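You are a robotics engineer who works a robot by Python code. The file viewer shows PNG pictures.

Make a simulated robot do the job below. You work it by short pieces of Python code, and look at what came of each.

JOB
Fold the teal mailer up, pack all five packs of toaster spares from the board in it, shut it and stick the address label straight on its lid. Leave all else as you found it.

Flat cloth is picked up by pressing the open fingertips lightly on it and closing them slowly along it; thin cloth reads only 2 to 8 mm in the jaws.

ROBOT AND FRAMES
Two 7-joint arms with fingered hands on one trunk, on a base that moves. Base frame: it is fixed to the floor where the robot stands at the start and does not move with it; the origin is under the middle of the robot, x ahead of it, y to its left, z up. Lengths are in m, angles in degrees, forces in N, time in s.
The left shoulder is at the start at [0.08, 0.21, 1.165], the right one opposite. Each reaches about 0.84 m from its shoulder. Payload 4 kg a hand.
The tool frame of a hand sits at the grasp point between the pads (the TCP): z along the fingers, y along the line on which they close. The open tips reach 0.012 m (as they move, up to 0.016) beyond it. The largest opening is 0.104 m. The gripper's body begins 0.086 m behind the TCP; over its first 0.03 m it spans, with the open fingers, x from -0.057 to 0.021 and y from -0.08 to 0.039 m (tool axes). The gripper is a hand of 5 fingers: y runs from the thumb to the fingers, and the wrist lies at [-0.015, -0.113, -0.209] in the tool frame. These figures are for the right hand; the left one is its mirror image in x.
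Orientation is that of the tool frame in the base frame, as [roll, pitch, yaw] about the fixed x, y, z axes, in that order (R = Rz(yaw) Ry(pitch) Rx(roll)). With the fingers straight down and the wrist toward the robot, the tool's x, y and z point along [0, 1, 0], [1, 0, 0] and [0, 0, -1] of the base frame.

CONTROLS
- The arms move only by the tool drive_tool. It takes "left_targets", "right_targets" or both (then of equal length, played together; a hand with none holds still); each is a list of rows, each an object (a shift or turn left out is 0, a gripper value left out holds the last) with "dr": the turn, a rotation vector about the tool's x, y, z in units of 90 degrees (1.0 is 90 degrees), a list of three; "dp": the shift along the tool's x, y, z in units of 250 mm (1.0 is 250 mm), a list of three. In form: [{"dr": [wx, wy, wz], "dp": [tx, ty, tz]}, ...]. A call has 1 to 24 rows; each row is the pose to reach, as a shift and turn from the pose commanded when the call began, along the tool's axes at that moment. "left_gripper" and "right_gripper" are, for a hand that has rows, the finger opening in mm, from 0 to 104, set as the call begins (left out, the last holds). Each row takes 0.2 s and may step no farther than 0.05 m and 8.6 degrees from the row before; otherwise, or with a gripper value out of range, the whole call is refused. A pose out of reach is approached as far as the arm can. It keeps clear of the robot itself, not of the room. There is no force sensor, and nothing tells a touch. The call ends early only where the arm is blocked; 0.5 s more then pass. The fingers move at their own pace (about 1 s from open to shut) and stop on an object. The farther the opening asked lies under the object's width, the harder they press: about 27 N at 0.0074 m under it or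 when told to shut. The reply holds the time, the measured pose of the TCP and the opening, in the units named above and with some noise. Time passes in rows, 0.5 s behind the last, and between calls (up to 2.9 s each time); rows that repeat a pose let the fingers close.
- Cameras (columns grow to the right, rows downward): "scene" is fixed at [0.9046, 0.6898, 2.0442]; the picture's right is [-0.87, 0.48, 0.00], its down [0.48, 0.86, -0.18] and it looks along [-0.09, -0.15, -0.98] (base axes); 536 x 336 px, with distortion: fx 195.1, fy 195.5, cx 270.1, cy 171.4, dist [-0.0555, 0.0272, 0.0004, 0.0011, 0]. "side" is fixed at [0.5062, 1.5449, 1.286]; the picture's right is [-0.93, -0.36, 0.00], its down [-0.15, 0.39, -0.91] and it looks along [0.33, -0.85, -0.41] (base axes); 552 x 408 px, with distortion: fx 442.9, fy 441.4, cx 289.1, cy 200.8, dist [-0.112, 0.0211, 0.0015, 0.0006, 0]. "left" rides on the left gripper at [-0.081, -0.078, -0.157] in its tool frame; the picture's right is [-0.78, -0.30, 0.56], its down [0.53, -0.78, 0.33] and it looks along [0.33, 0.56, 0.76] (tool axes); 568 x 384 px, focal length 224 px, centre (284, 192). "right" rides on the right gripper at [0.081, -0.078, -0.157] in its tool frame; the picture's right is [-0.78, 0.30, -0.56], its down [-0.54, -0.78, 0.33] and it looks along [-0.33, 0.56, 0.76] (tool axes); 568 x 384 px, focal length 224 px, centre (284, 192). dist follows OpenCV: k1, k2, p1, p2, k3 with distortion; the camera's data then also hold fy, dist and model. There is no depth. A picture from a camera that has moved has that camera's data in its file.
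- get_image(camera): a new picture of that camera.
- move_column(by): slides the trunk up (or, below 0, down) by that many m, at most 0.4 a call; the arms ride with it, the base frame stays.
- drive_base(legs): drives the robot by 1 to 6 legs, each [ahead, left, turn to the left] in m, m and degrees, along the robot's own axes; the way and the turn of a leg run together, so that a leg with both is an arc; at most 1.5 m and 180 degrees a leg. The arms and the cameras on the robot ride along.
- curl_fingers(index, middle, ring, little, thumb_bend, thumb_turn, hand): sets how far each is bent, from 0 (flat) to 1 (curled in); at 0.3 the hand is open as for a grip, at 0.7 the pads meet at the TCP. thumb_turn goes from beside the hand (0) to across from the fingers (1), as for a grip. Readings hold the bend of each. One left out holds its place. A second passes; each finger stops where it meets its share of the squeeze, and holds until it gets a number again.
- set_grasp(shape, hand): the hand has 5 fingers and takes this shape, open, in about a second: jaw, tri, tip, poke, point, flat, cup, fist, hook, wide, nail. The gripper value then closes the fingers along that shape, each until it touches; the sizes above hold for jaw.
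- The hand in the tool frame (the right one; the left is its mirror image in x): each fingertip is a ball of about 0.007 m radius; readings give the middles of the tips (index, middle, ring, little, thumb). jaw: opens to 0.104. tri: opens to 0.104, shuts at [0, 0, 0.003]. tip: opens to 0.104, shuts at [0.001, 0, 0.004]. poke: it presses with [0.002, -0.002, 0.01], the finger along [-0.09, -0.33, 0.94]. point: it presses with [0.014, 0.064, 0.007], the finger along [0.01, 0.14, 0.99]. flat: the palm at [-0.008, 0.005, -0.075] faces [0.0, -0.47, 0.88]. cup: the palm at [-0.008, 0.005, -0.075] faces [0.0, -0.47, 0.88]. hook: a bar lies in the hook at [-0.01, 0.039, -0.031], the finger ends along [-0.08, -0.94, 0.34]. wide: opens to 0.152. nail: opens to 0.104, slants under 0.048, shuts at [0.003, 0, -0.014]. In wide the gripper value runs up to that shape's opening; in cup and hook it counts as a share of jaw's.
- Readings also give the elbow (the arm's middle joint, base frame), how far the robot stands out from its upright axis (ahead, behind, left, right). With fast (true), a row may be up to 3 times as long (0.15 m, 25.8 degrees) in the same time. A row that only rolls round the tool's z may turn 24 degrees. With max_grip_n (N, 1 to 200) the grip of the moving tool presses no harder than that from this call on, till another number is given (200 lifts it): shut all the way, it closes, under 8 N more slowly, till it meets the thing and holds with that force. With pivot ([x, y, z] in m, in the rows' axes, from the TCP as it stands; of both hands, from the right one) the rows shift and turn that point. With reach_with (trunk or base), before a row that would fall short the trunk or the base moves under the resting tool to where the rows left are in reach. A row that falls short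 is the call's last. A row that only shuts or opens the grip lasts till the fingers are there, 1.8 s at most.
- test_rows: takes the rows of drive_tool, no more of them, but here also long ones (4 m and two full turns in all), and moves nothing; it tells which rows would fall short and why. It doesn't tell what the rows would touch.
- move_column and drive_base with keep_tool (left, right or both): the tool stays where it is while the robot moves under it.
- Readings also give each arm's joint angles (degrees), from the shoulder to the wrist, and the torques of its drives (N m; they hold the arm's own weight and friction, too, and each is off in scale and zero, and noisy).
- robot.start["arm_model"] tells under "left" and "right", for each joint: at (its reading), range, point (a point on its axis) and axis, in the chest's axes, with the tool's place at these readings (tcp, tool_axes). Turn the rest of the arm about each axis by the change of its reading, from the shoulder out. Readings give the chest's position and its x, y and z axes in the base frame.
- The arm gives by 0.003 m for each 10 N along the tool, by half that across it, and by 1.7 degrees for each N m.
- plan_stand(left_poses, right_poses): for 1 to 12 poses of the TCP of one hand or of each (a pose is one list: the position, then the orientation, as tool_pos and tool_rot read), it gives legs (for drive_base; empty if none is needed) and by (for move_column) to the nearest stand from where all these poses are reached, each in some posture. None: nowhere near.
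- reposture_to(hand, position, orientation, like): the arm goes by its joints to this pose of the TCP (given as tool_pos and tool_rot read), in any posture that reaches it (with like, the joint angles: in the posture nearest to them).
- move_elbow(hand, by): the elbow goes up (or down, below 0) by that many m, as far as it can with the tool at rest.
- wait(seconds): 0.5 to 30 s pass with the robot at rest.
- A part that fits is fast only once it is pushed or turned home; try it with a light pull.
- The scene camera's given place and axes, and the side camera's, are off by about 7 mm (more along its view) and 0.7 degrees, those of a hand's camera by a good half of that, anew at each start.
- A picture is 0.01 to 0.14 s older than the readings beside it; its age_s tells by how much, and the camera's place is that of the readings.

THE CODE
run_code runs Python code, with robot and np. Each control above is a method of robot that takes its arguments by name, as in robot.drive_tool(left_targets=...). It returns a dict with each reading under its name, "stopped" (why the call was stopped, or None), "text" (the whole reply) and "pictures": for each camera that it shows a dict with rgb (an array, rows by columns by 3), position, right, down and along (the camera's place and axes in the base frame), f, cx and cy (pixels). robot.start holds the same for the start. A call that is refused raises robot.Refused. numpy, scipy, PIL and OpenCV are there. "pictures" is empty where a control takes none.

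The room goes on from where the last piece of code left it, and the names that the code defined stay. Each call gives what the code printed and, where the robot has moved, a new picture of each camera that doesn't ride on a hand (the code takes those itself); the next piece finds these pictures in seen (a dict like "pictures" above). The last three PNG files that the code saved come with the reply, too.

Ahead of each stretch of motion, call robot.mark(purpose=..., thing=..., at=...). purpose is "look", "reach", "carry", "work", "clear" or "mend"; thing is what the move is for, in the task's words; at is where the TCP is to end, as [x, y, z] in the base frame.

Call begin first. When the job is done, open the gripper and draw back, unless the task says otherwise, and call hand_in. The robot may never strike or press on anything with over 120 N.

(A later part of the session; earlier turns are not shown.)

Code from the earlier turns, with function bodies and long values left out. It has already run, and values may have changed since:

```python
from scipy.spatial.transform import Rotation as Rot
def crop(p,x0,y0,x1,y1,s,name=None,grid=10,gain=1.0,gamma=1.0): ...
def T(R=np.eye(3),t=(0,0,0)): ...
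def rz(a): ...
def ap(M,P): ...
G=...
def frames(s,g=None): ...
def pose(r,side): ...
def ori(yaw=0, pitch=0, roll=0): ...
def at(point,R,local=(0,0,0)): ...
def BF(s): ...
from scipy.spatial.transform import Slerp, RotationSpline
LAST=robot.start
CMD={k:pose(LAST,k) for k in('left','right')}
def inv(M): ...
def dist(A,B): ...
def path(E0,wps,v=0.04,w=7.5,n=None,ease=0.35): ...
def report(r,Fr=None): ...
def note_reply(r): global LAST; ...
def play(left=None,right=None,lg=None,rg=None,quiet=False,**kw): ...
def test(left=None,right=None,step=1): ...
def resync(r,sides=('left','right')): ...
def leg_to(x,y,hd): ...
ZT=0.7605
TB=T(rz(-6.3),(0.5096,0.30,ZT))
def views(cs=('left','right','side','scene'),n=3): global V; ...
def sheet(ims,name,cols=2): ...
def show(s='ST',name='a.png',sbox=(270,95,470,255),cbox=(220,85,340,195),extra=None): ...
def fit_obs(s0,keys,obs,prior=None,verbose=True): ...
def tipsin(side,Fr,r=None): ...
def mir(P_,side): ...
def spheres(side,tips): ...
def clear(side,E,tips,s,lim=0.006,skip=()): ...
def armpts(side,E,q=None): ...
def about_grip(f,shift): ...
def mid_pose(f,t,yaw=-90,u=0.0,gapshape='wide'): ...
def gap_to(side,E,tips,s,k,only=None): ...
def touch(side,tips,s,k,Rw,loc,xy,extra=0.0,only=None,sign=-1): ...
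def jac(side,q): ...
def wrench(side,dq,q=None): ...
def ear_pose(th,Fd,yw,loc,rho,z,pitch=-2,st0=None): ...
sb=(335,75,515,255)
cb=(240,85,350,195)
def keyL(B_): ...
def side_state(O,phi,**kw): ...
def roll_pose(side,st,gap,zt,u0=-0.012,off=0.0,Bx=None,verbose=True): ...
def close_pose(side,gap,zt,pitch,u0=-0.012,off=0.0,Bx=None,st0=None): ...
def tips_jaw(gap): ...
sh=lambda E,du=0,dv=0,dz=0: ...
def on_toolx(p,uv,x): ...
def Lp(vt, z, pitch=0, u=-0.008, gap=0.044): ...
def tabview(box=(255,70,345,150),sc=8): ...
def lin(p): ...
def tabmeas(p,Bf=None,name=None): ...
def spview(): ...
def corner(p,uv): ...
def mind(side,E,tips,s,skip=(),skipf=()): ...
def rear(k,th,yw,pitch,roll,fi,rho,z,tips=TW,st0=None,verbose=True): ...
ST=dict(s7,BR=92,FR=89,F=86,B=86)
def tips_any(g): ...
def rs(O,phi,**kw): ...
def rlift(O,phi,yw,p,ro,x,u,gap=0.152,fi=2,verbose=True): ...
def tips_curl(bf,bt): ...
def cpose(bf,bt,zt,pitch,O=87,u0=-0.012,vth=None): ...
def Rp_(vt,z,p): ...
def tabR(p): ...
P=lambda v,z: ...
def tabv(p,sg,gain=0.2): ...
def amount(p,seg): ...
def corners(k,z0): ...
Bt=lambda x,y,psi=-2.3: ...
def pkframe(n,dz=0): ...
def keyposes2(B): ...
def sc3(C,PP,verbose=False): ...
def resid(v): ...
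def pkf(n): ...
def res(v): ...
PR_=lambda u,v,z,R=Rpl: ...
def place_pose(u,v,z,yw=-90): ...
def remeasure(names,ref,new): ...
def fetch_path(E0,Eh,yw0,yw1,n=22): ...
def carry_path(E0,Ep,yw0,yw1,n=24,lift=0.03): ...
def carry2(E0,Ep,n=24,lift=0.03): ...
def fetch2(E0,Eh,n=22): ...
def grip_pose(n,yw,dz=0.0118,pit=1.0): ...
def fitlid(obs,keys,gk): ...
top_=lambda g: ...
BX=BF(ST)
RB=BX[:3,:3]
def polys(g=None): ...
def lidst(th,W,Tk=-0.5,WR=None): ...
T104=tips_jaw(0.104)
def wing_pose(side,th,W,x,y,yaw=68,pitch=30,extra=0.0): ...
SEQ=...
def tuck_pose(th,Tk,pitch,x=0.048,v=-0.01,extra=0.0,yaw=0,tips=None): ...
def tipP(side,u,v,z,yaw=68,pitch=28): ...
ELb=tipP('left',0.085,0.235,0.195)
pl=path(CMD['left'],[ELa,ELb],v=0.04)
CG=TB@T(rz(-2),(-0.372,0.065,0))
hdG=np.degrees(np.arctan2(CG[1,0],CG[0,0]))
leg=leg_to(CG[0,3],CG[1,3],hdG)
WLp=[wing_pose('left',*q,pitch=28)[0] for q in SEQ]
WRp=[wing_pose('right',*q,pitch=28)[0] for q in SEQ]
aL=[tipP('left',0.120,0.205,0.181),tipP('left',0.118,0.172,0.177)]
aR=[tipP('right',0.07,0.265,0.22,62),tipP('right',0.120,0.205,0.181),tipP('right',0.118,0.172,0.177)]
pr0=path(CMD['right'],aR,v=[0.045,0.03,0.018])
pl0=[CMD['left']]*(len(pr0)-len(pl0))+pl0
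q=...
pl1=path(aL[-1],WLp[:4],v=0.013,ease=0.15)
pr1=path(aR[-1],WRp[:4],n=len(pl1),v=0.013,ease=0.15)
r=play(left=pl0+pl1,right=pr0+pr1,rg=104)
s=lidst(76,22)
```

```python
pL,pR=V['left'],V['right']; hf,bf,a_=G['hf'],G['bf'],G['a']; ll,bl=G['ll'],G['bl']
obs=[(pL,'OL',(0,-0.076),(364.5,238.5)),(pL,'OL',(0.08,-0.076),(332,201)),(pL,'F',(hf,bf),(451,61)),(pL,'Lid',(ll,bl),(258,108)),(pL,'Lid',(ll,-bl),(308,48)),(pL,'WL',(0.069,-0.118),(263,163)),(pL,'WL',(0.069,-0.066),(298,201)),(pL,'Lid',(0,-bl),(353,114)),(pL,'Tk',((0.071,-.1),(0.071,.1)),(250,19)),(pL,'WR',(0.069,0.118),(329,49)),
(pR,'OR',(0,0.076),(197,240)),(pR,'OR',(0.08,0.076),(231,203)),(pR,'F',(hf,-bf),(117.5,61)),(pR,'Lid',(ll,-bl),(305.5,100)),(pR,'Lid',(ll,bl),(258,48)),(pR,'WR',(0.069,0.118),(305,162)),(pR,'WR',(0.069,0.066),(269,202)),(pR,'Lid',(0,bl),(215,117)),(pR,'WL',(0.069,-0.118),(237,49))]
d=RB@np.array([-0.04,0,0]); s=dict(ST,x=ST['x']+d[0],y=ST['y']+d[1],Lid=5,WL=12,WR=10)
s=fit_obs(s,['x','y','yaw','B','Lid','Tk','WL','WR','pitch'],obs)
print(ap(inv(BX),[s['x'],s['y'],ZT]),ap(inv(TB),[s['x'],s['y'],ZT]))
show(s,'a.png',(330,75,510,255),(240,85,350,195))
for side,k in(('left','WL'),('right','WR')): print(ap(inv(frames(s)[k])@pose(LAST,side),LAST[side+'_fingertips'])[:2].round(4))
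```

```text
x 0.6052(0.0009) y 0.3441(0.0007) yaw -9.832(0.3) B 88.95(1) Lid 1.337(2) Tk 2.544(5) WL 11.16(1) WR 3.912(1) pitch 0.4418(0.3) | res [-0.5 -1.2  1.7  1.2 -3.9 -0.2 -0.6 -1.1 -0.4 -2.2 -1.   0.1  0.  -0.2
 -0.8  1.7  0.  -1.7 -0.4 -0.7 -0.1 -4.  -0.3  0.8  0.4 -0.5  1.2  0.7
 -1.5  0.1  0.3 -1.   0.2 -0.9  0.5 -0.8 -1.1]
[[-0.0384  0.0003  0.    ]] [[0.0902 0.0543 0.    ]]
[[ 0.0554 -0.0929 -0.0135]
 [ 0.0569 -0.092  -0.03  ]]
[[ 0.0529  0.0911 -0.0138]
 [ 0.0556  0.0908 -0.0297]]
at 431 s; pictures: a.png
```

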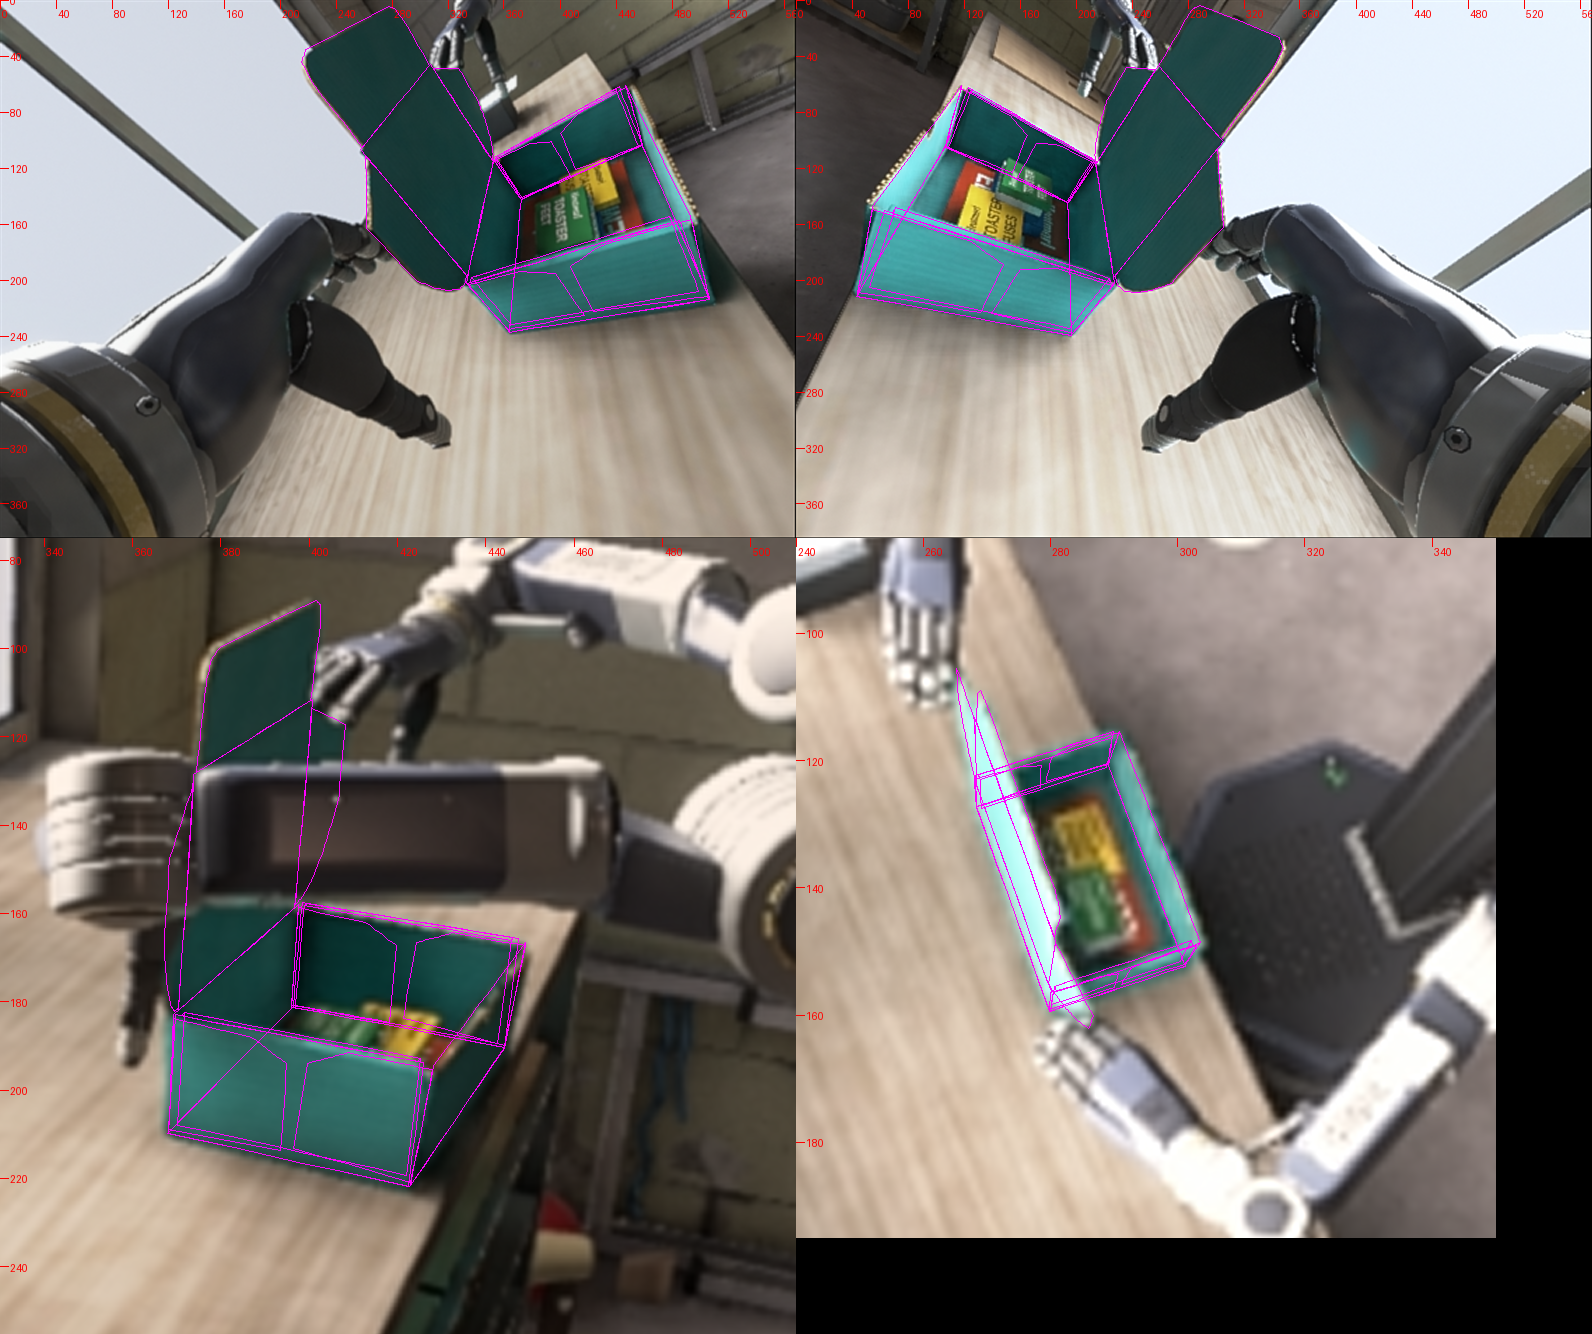

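```python
S1=dict(s,pitch=0)
for side,k in(('left','WL'),('right','WR')):
    print(gap_to(side,pose(LAST,side),T104,s,k))
C,Rr,N=spheres('right',T104); print(np.c_[C[:10],Rr[:10]].round(4))
ST.update({k:s[k] for k in('x','y','yaw')}); ST.update(B=88.5,Lid=1.5,Tk=0,WL=11,WR=4); BX=BF(ST); RB=BX[:3,:3]
CI=C[:10]
def onfinger(sd):
    pts=CI[::-1]; L=np.r_[0,np.cumsum(np.linalg.norm(np.diff(pts,axis=0),axis=1))]
    return np.array([np.interp(sd,L,pts[:,i]) for i in range(3)])
def edge_pose(side,st,yaw,pitch,sd,y,bias=0.0):
    sg=1 if side=='left' else -1; k='WL' if side=='left' else 'WR'
    R=RB@ori(-sg*yaw,pitch); P=ap(frames(st)[k],(0.069,-sg*y,0))[0]; n=RB@np.array([np.sin(np.radians(yaw)),sg*np.cos(np.radians(yaw)),0]); d=0.03
    loc=mir(onfinger(sd)[None],side)[0]
    for _ in range(50):
        E=at(P+n*d,R,loc); g,nm,c=gap_to(side,E,T104,st,k,('index','middle'))
        if g<1e-4: break
        d-=g
    E=T(t=-RB@np.array([0,sg*bias,0]))@E
    return E,nm,c
lst=lambda WL,WR,B=88,Lid=1.5:dict(ST,WL=WL,WR=WR,B=B,Lid=Lid)
KEY=[(lst(11,4,88.5),47,38,0.022,0.106,0.0005),(lst(13,8),26,48,0.025,0.108,0.002),(lst(21,20),24,48,0.025,0.108,0.003),(lst(35,35),24,48,0.025,0.108,0.003),(lst(50,50),24,48,0.025,0.108,0.003),(lst(64,64),24,48,0.025,0.108,0.003)]
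KP={'left':[],'right':[]}
for side in KP:
    print(side,'now',tipsin(side,BX)[0].round(3))
    q=None
    for st,yw,pt_,sd,y,b in KEY:
        E,nm,c=edge_pose(side,st,yw,pt_,sd,y,b); KP[side].append(E); k='WL' if side=='left' else 'WR'; q=armpts(side,E,q)[0]
        print(st[k],nm,c.round(3),'tip',ap(inv(BX)@E,mir(T104,side)[0])[0].round(3),'on wing',ap(inv(frames(st)[k])@E,mir(T104,side)[0])[0].round(3),clear(side,E,T104,st,0.015,skip=(k,)),q.round(0))
```

```text
(np.float64(0.0003303540403803108), 'index2', array([ 0.0704, -0.1137, -0.0087]))
(np.float64(-0.0013388818074228162), 'index2', array([ 0.0729,  0.1196, -0.0058]))
[[ 0.01    0.02   -0.081   0.009 ]
 [ 0.0095  0.0273 -0.0708  0.009 ]
 [ 0.0089  0.0347 -0.0607  0.009 ]
 [ 0.0084  0.042  -0.0505  0.009 ]
 [ 0.0079  0.0493 -0.0403  0.009 ]
 [ 0.0075  0.0513 -0.0317  0.0075]
 [ 0.0071  0.0532 -0.023   0.0075]
 [ 0.0067  0.0551 -0.0143  0.0075]
 [ 0.0064  0.0571 -0.0057  0.0075]
 [ 0.006   0.059   0.003   0.0075]]
left now [0.081 0.169 0.172]
11 index2 [ 0.076 -0.109 -0.005] tip [0.083 0.173 0.172] on wing [ 0.059 -0.092 -0.016]  [ 23.  14.   9.  72.  73. -80. -92.]
13 index2 [ 0.076 -0.109 -0.004] tip [0.088 0.176 0.176] on wing [ 0.061 -0.096 -0.023]  [  16.   -3.    8.   80.   94.  -52. -102.]
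21 index2 [ 0.076 -0.109 -0.005] tip [0.079 0.173 0.176] on wing [ 0.058 -0.096 -0.021]  [  16.   -6.    8.   83.   95.  -49. -103.]
35 index2 [ 0.075 -0.109 -0.007] tip [0.064 0.165 0.176] on wing [ 0.053 -0.096 -0.018]  [  16.   -9.    7.   86.   97.  -48. -104.]
50 index2 [ 0.073 -0.109 -0.008] tip [0.051 0.153 0.176] on wing [ 0.049 -0.096 -0.013]  [  15.  -13.    6.   88.   98.  -47. -105.]
64 index2 [ 0.071 -0.109 -0.008] tip [0.042 0.139 0.176] on wing [ 0.046 -0.096 -0.008]  [  15.  -15.    4.   90.   99.  -44. -106.]
right now [ 0.089 -0.166  0.17 ]
4 index2 [ 0.077  0.109 -0.004] tip [ 0.092 -0.174  0.172] on wing [ 0.061  0.092 -0.018]  [  1.  13.  36.  75.  68. -81. -92.]
8 index2 [ 0.077  0.109 -0.004] tip [ 0.094 -0.177  0.175] on wing [ 0.063  0.096 -0.023]  [ -13.   -6.   31.   83.   99.  -44. -103.]
20 index2 [ 0.076  0.109 -0.005] tip [ 0.08  -0.174  0.176] on wing [ 0.058  0.096 -0.021]  [ -13.  -11.   28.   86.  105.  -39. -106.]
35 index2 [ 0.075  0.109 -0.007] tip [ 0.064 -0.165  0.176] on wing [ 0.053  0.096 -0.018]  [ -13.  -15.   25.   89.  108.  -36. -108.]
50 index2 [ 0.073  0.109 -0.008] tip [ 0.051 -0.153  0.176] on wing [ 0.049  0.096 -0.013]  [ -13.  -18.   22.   91.  112.  -34. -111.]
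64 index2 [ 0.071  0.109 -0.008] tip [ 0.042 -0.139  0.176] on wing [ 0.046  0.096 -0.008]  [ -12.  -20.   18.   92.  115.  -31. -114.]
at 431 s; pictures: none, as the robot has not moved
```

```python
import inspect
views(); show(ST,'a.png',sb,cb)
sheet([crop(V['side'],300,60,540,270,3.3,None,20),crop(V['scene'],220,70,370,200,5.3,None,20)],'b.png')
print(G)
print(T104)
```

```text
{'a': np.float64(0.07650098478312517), 'b': np.float64(0.12168720137154479), 'hf': np.float64(0.07893123005900851), 'bf': np.float64(0.1199941078287532), 'le': np.float64(0.07267530080175805), 'he': np.float64(0.07633416778470248), 'ho': np.float64(0.0799406725646415), 'sp': 0.0058, 'hi': np.float64(0.07586634844382065), 'ai': np.float64(0.07259347423836482), 'hb': np.float64(0.07900421264247362), 'll': 0.149, 'bl': np.float64(0.11186210091290465), 'lt': 0.071, 'bt': np.float64(0.10764287395969747), 'lw': np.float64(0.06927403673881355), 'sl': 0.115, 'ao': 0.076, 'e0': 0.002}
[[ 0.006  0.059  0.003]
 [-0.011  0.059  0.004]
 [-0.028  0.06   0.   ]
 [-0.043  0.057 -0.019]
 [ 0.    -0.06   0.002]]
at 431 s; pictures: a.png, b.png
```

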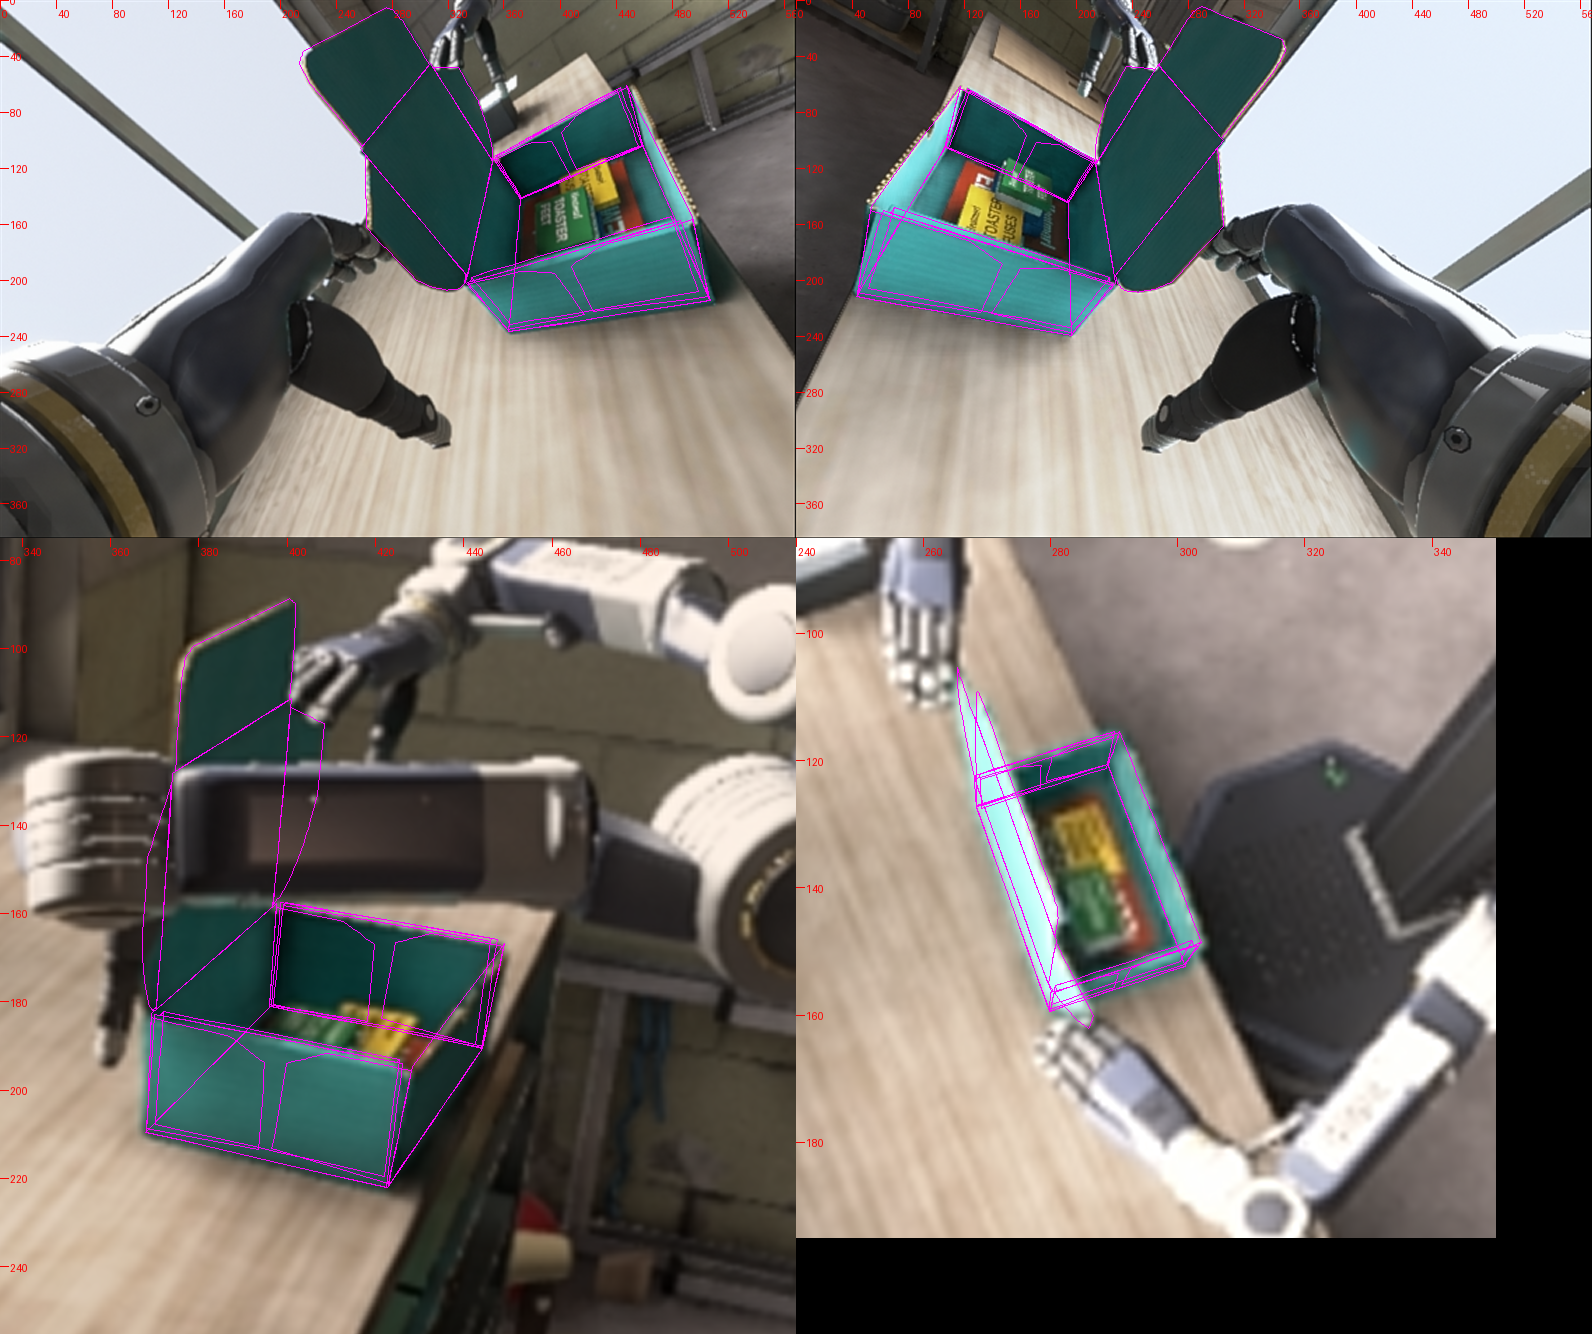

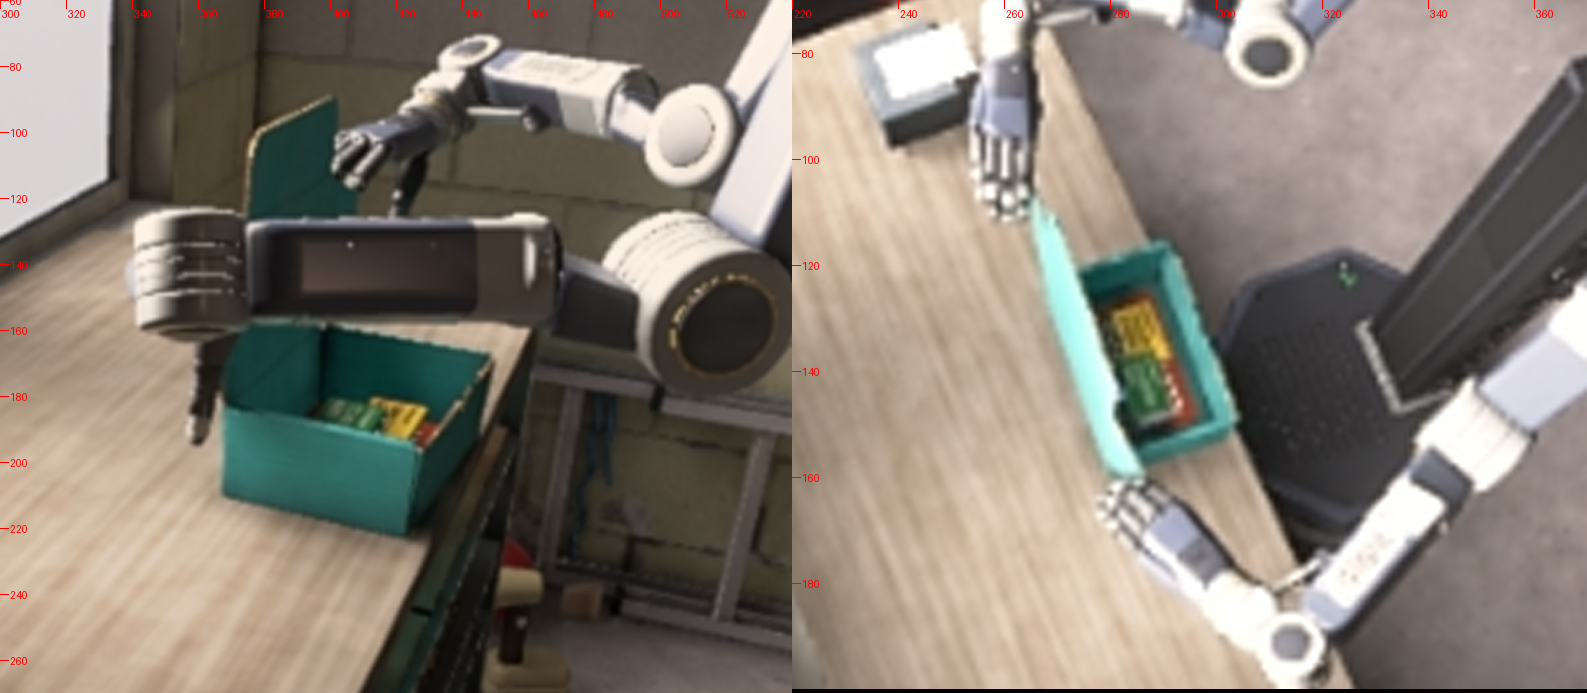

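```python
for side in('left','right'):
    print(side,'now',ap(inv(BX)@CMD[side],mir(T104,side)[0]).round(4))
    for (st,*r_),E in zip(KEY,KP[side]):
        print(' ',st['WL'],st['WR'],ap(inv(BX)@E,mir(T104,side)[0]).round(4),np.round(dist(CMD[side],E),3),clear(side,E,T104,st))
PL=path(CMD['left'],KP['left'][:4],v=0.012,w=7); PR=path(CMD['right'],KP['right'][:4],v=0.012,w=7)
print(len(PL),len(PR))
test(left=PL,right=PR)
```

```text
left now [[0.0818 0.1668 0.1715]]
  11 4 [[0.0835 0.1727 0.1717]] [ 0.015 21.998] WL/index2:0
  13 8 [[0.0884 0.1762 0.1755]] [ 0.026 45.088] WL/index2:-2
  21 20 [[0.0792 0.1732 0.1756]] [ 0.034 46.879] WL/index2:-3
  35 35 [[0.0644 0.1653 0.1757]] [ 0.05  46.879] WL/index2:-3
  50 50 [[0.0511 0.1531 0.1758]] [ 0.067 46.879] WL/index2:-3 WL/indexT:4
  64 64 [[0.042  0.139  0.1759]] [ 0.083 46.879] WL/index2:-3 WL/indexT:-1
right now [[ 0.0898 -0.1633  0.1715]]
  11 4 [[ 0.0918 -0.1738  0.1717]] [ 0.016 24.488] WR/index2:0
  13 8 [[ 0.0944 -0.1773  0.1755]] [ 0.026 47.567] WR/index2:-2
  21 20 [[ 0.0804 -0.1736  0.1756]] [ 0.039 49.379] WR/index2:-3
  35 35 [[ 0.0644 -0.1653  0.1757]] [ 0.057 49.379] WR/index2:-3
  50 50 [[ 0.0511 -0.1531  0.1758]] [ 0.074 49.379] WR/index2:-3 WR/indexT:4
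  64 64 [[ 0.042  -0.139   0.1759]] [ 0.089 49.379] WR/index2:-3 WR/indexT:-1
10 11
left every row is in reach
left fingertips at the last pose, as now bent (base frame): [[0.695, 0.497, 0.935], [0.706, 0.51, 0.936], [0.714, 0.525, 0.938], [0.709, 0.547, 0.95], [0.632, 0.546, 0.849]]
right every row is in reach
right fingertips at the last pose, as now bent (base frame): [[0.639, 0.17, 0.936], [0.645, 0.154, 0.936], [0.647, 0.138, 0.94], [0.635, 0.118, 0.95], [0.564, 0.144, 0.849]]
at 431 s; pictures: scene, side
```

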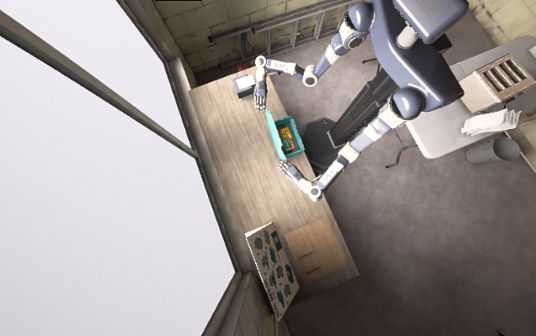

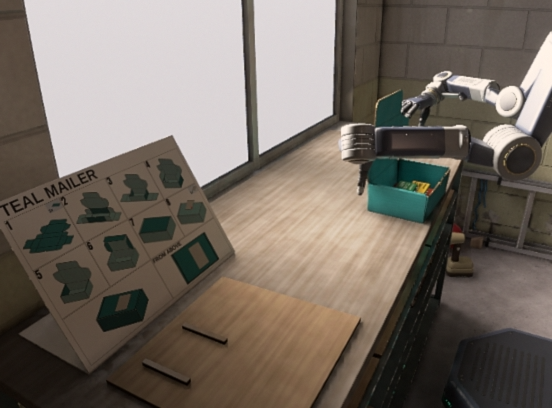

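```python
def legs(E0,Es,ns,loc=None):
    out=[];A=E0
    for B_,n in zip(Es,ns):
        sl=Slerp([0,1],Rot.from_matrix([A[:3,:3],B_[:3,:3]]))
        l=np.zeros(3) if loc is None else loc
        pa,pb=ap(A,l)[0],ap(B_,l)[0]
        for t in np.arange(1,n+1)/n:
            out.append(at(pa+(pb-pa)*t,sl(t).as_matrix(),l))
        A=B_
    return out
cl={s:mir(onfinger(0.025)[None],s)[0] for s in('left','right')}
PL=legs(CMD['left'],KP['left'][:4],[3,4,2,3],cl['left']); PR=legs(CMD['right'],KP['right'][:4],[3,4,2,3],cl['right'])
for P_,s in((PL,'left'),(PR,'right')):
    print([tuple(np.round(dist(a,b),3)) for a,b in zip([CMD[s]]+P_[:-1],P_)])
print([clear('left',E,T104,ST) for E in PL[:7]]); print([clear('right',E,T104,ST) for E in PR[:7]])
```

```text
[(np.float64(0.005), np.float64(7.333)), (np.float64(0.005), np.float64(7.333)), (np.float64(0.005), np.float64(7.333)), (np.float64(0.003), np.float64(5.809)), (np.float64(0.003), np.float64(5.809)), (np.float64(0.003), np.float64(5.809)), (np.float64(0.003), np.float64(5.809)), (np.float64(0.005), np.float64(1.0)), (np.float64(0.005), np.float64(1.0)), (np.float64(0.006), np.float64(0.0)), (np.float64(0.006), np.float64(0.0)), (np.float64(0.006), np.float64(0.0))]
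[(np.float64(0.006), np.float64(8.163)), (np.float64(0.005), np.float64(8.163)), (np.float64(0.005), np.float64(8.163)), (np.float64(0.004), np.float64(5.809)), (np.float64(0.003), np.float64(5.809)), (np.float64(0.003), np.float64(5.809)), (np.float64(0.003), np.float64(5.809)), (np.float64(0.008), np.float64(1.0)), (np.float64(0.008), np.float64(1.0)), (np.float64(0.006), np.float64(0.0)), (np.float64(0.006), np.float64(0.0)), (np.float64(0.006), np.float64(0.0))]
['WL/index2:-1 WL/index1:6', 'WL/index2:-1', 'WL/index2:0', 'WL/index2:-1', 'WL/index2:-1', 'WL/index2:-2', 'WL/index2:-3']
['WR/index2:-1 WR/index1:3', 'WR/index2:-2 WR/index1:5', 'WR/index2:0', 'WR/index2:-1', 'WR/index2:-2', 'WR/index2:-2', 'WR/index2:-3']
at 431 s; pictures: none, as the robot has not moved
```

```python
robot.mark(purpose='work',thing='teal mailer (lid wings)',at=KP['left'][3][:3,3].round(3).tolist())
r=play(left=PL,right=PR)
views(); show(lst(35,35),'a.png',sb,cb)
```

```text
reply: ["left joints allow a turn about the tool's z of: [130.0, -40.0]", "right joints allow a turn about the tool's z of: [60.0, -130.0]"]
left pos [0.0259 0.191  0.1327] lag mm [-2.9  3.3 -1.2] deg 0.5 gap 0.1038 q [17, -10, 6, 86, 97, -48, -104] tq [-2.31, 3.3, -1.05, 5.84, 0.55, -0.89, -0.23]
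right pos [ 0.0291 -0.191   0.1343] lag mm [ 0.4 -3.3  0.4] deg 0.8 gap 0.1043 q [-10, -14, 23, 88, 107, -37, -108] tq [-2.23, 3.98, -1.46, 8.58, 0.62, -1.77, 0.11]
t 434.1 stopped None
at 434 s; pictures: scene, side, a.png
```

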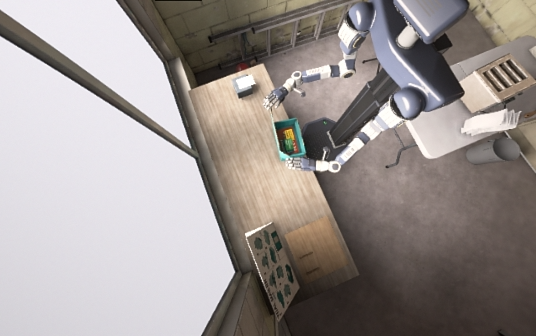

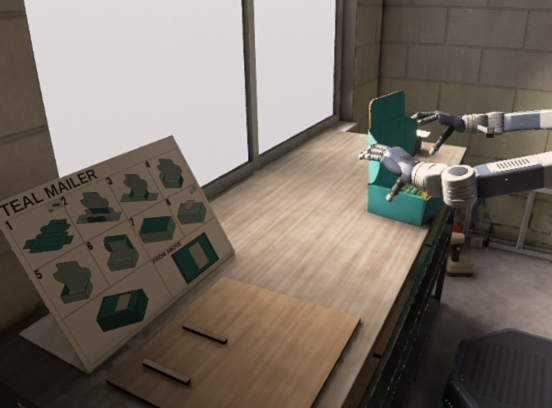

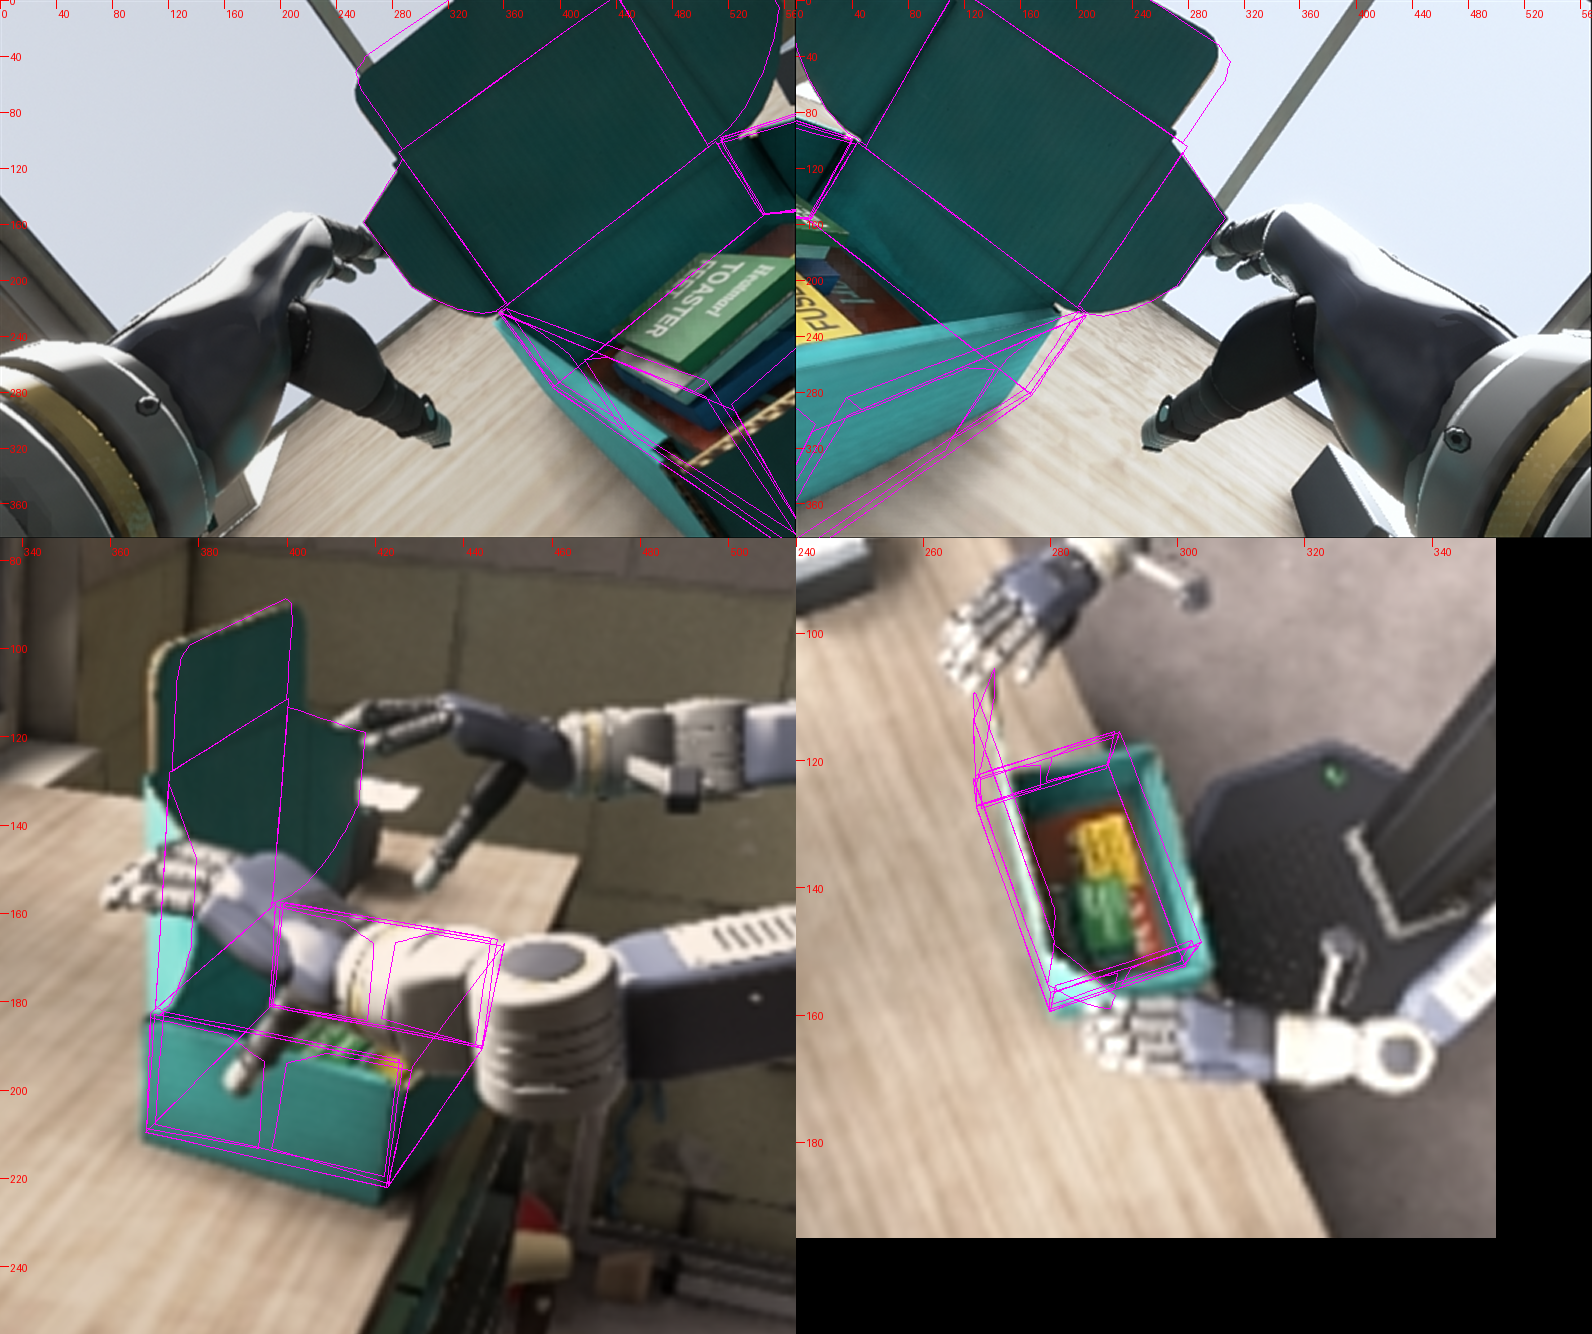

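```python
sheet([crop(V['left'],230,0,568,384,2.6,None,20,gain=1.6),crop(V['right'],0,0,338,384,2.6,None,20,gain=1.6)],'a.png')
sheet([crop(V['side'],340,75,480,240,5.5,None,10),crop(V['scene'],255,95,320,175,11,None,10)],'b.png')
```

```text
at 434 s; pictures: a.png, b.png
```

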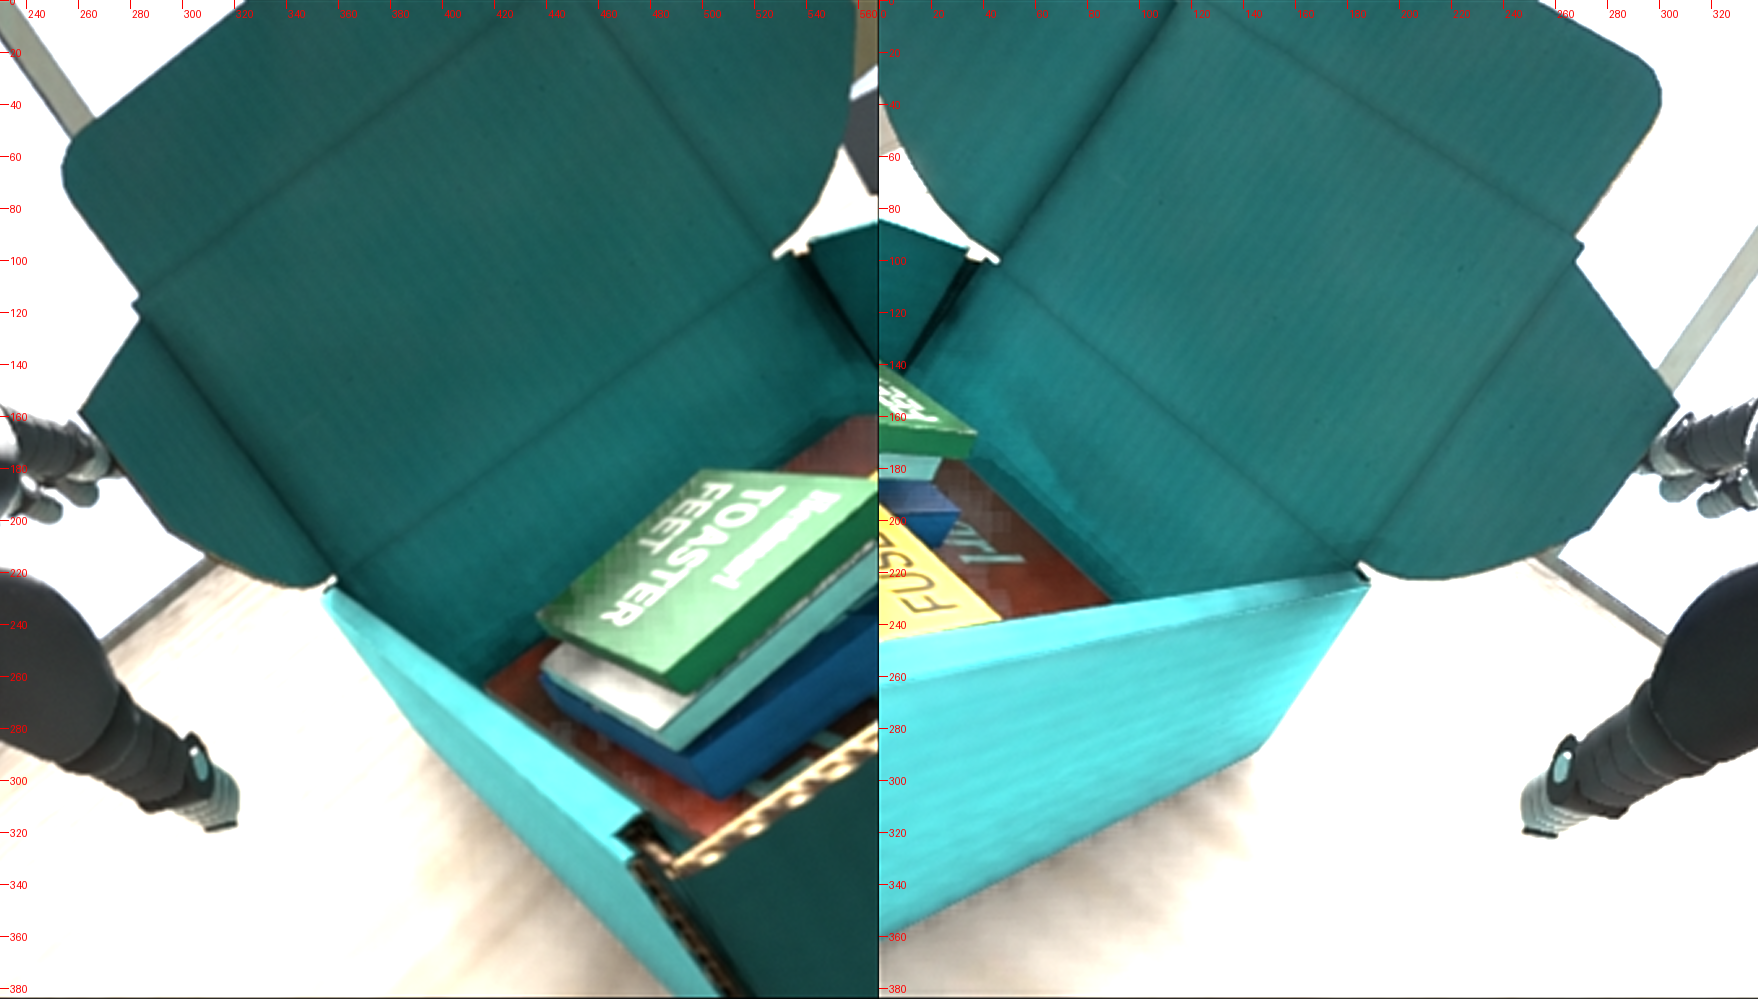

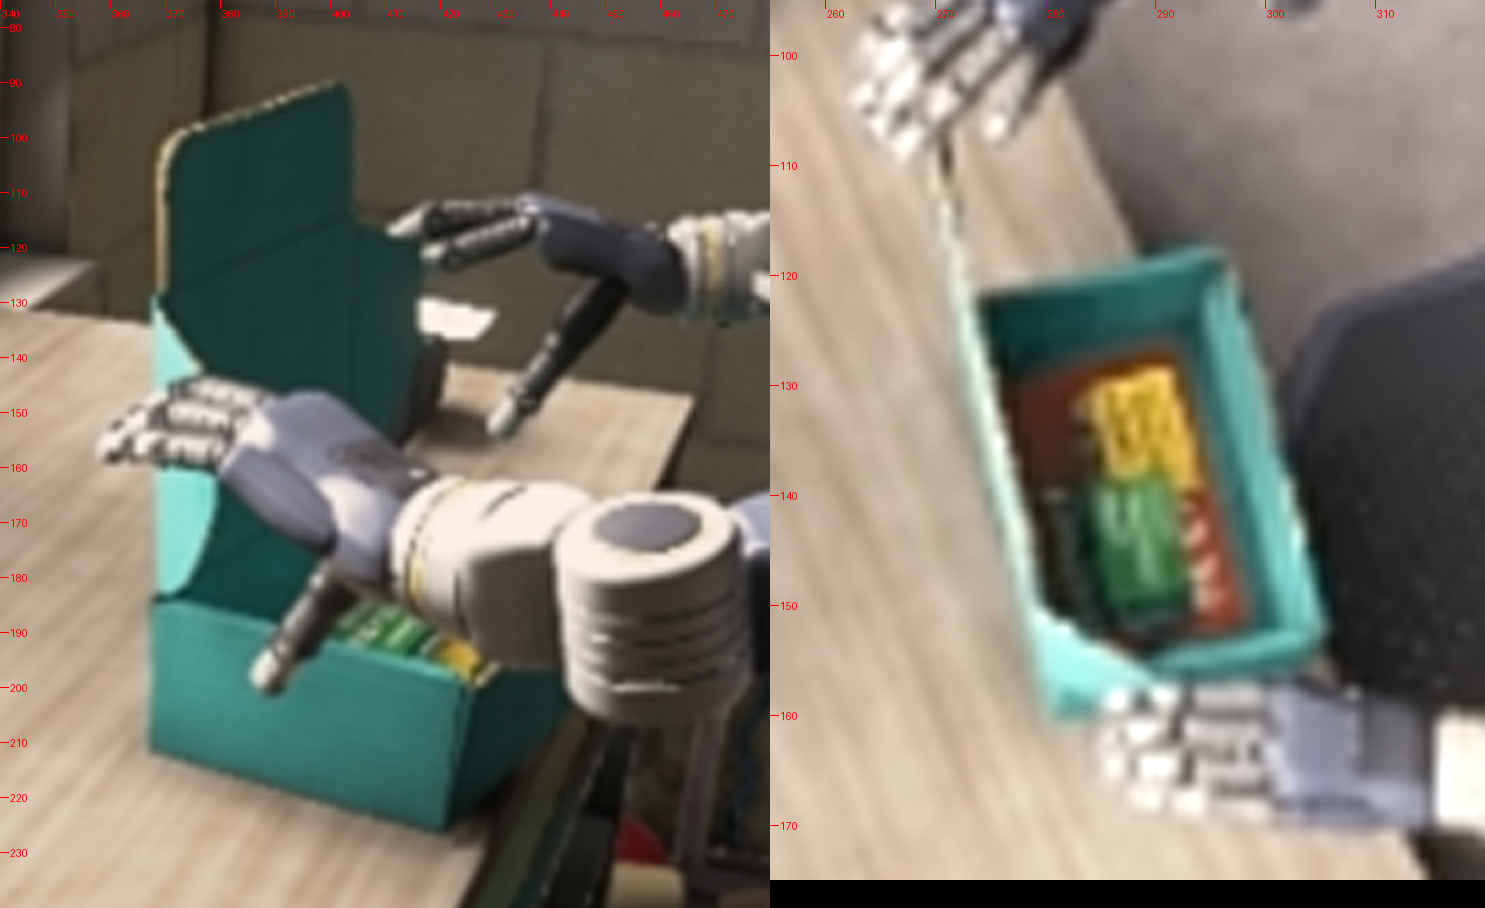

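```python
L_,R_,S_,C_=V['left'],V['right'],V['side'],V['scene']
obs=[(L_,'WL',(0.069,-0.118),(260.8,158.5)),(L_,'WL',(0,-0.143),(284.2,122.3)),(L_,'WL',(0.069,-0.066),(294.6,203)),(L_,'Lid',(0,0.112),(359.2,223)),(L_,'Lid',(0,-0.112),(528,98.8)),(L_,'Lid',(0.149,0.112),(281.2,117)),
(R_,'WR',(0.069,0.118),(307.7,155.8)),(R_,'WR',(0,0.143),(268,100.8)),(R_,'WR',(0.069,0.066),(273.5,203)),(R_,'Lid',(0,-0.112),(185,217.3)),(R_,'Lid',(0,0.112),(46.5,100.8)),(R_,'Lid',(0.149,-0.112),(271.2,94.2)),
(R_,'base',(0.0765,-0.123),(145.8,288.5)),(R_,'base',((0.0765,-0.123),(-0.0765,-0.123)),(0,360)),(S_,'base',(-0.0765,0.123),(421.3,225.9)),(S_,'base',(0.0765,0.123),(367.3,211.4))]
s1=fit_obs(lst(45,15),['x','y','yaw','B','Lid','WL','WR'],obs)
show(s1,'a.png',sb,cb)
B1=frames(s1)['base']
print('table',ap(inv(TB)@B1,[(0,0,0),(-0.0765,0.123,0),(-0.0765,-0.123,0)]).round(3))
for side in('left','right'):
    E=pose(LAST,side); print(side,ap(inv(B1)@E,mir(T104,side)[0]).round(4),clear(side,E,T104,s1))
```

```text
x 0.5945(0.001) y 0.3623(0.0007) yaw -16.16(0.5) B 86.2(1) Lid 0.4396(2) WL 50.73(1) WR 13.49(2) | res [-1.4 -3.2 -1.  -3.7 -0.5 -0.7 -1.6 -1.7 -2.8  2.6 -1.3 -2.8  0.3  0.4
 -0.2 -0.9 -1.6  2.8 -1.7  2.1 -0.7  1.7  0.4  0.6 -0.2  1.6  1.8 -1.4
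  0.  -0.3 -0.7]
table [[ 0.078  0.071  0.001]
 [ 0.023  0.205  0.001]
 [-0.019 -0.037  0.001]]
left [[0.0578 0.1602 0.1741]] WL/index2:2
right [[ 0.0987 -0.1756  0.1756]] WR/index2:1
at 434 s; pictures: a.png
```

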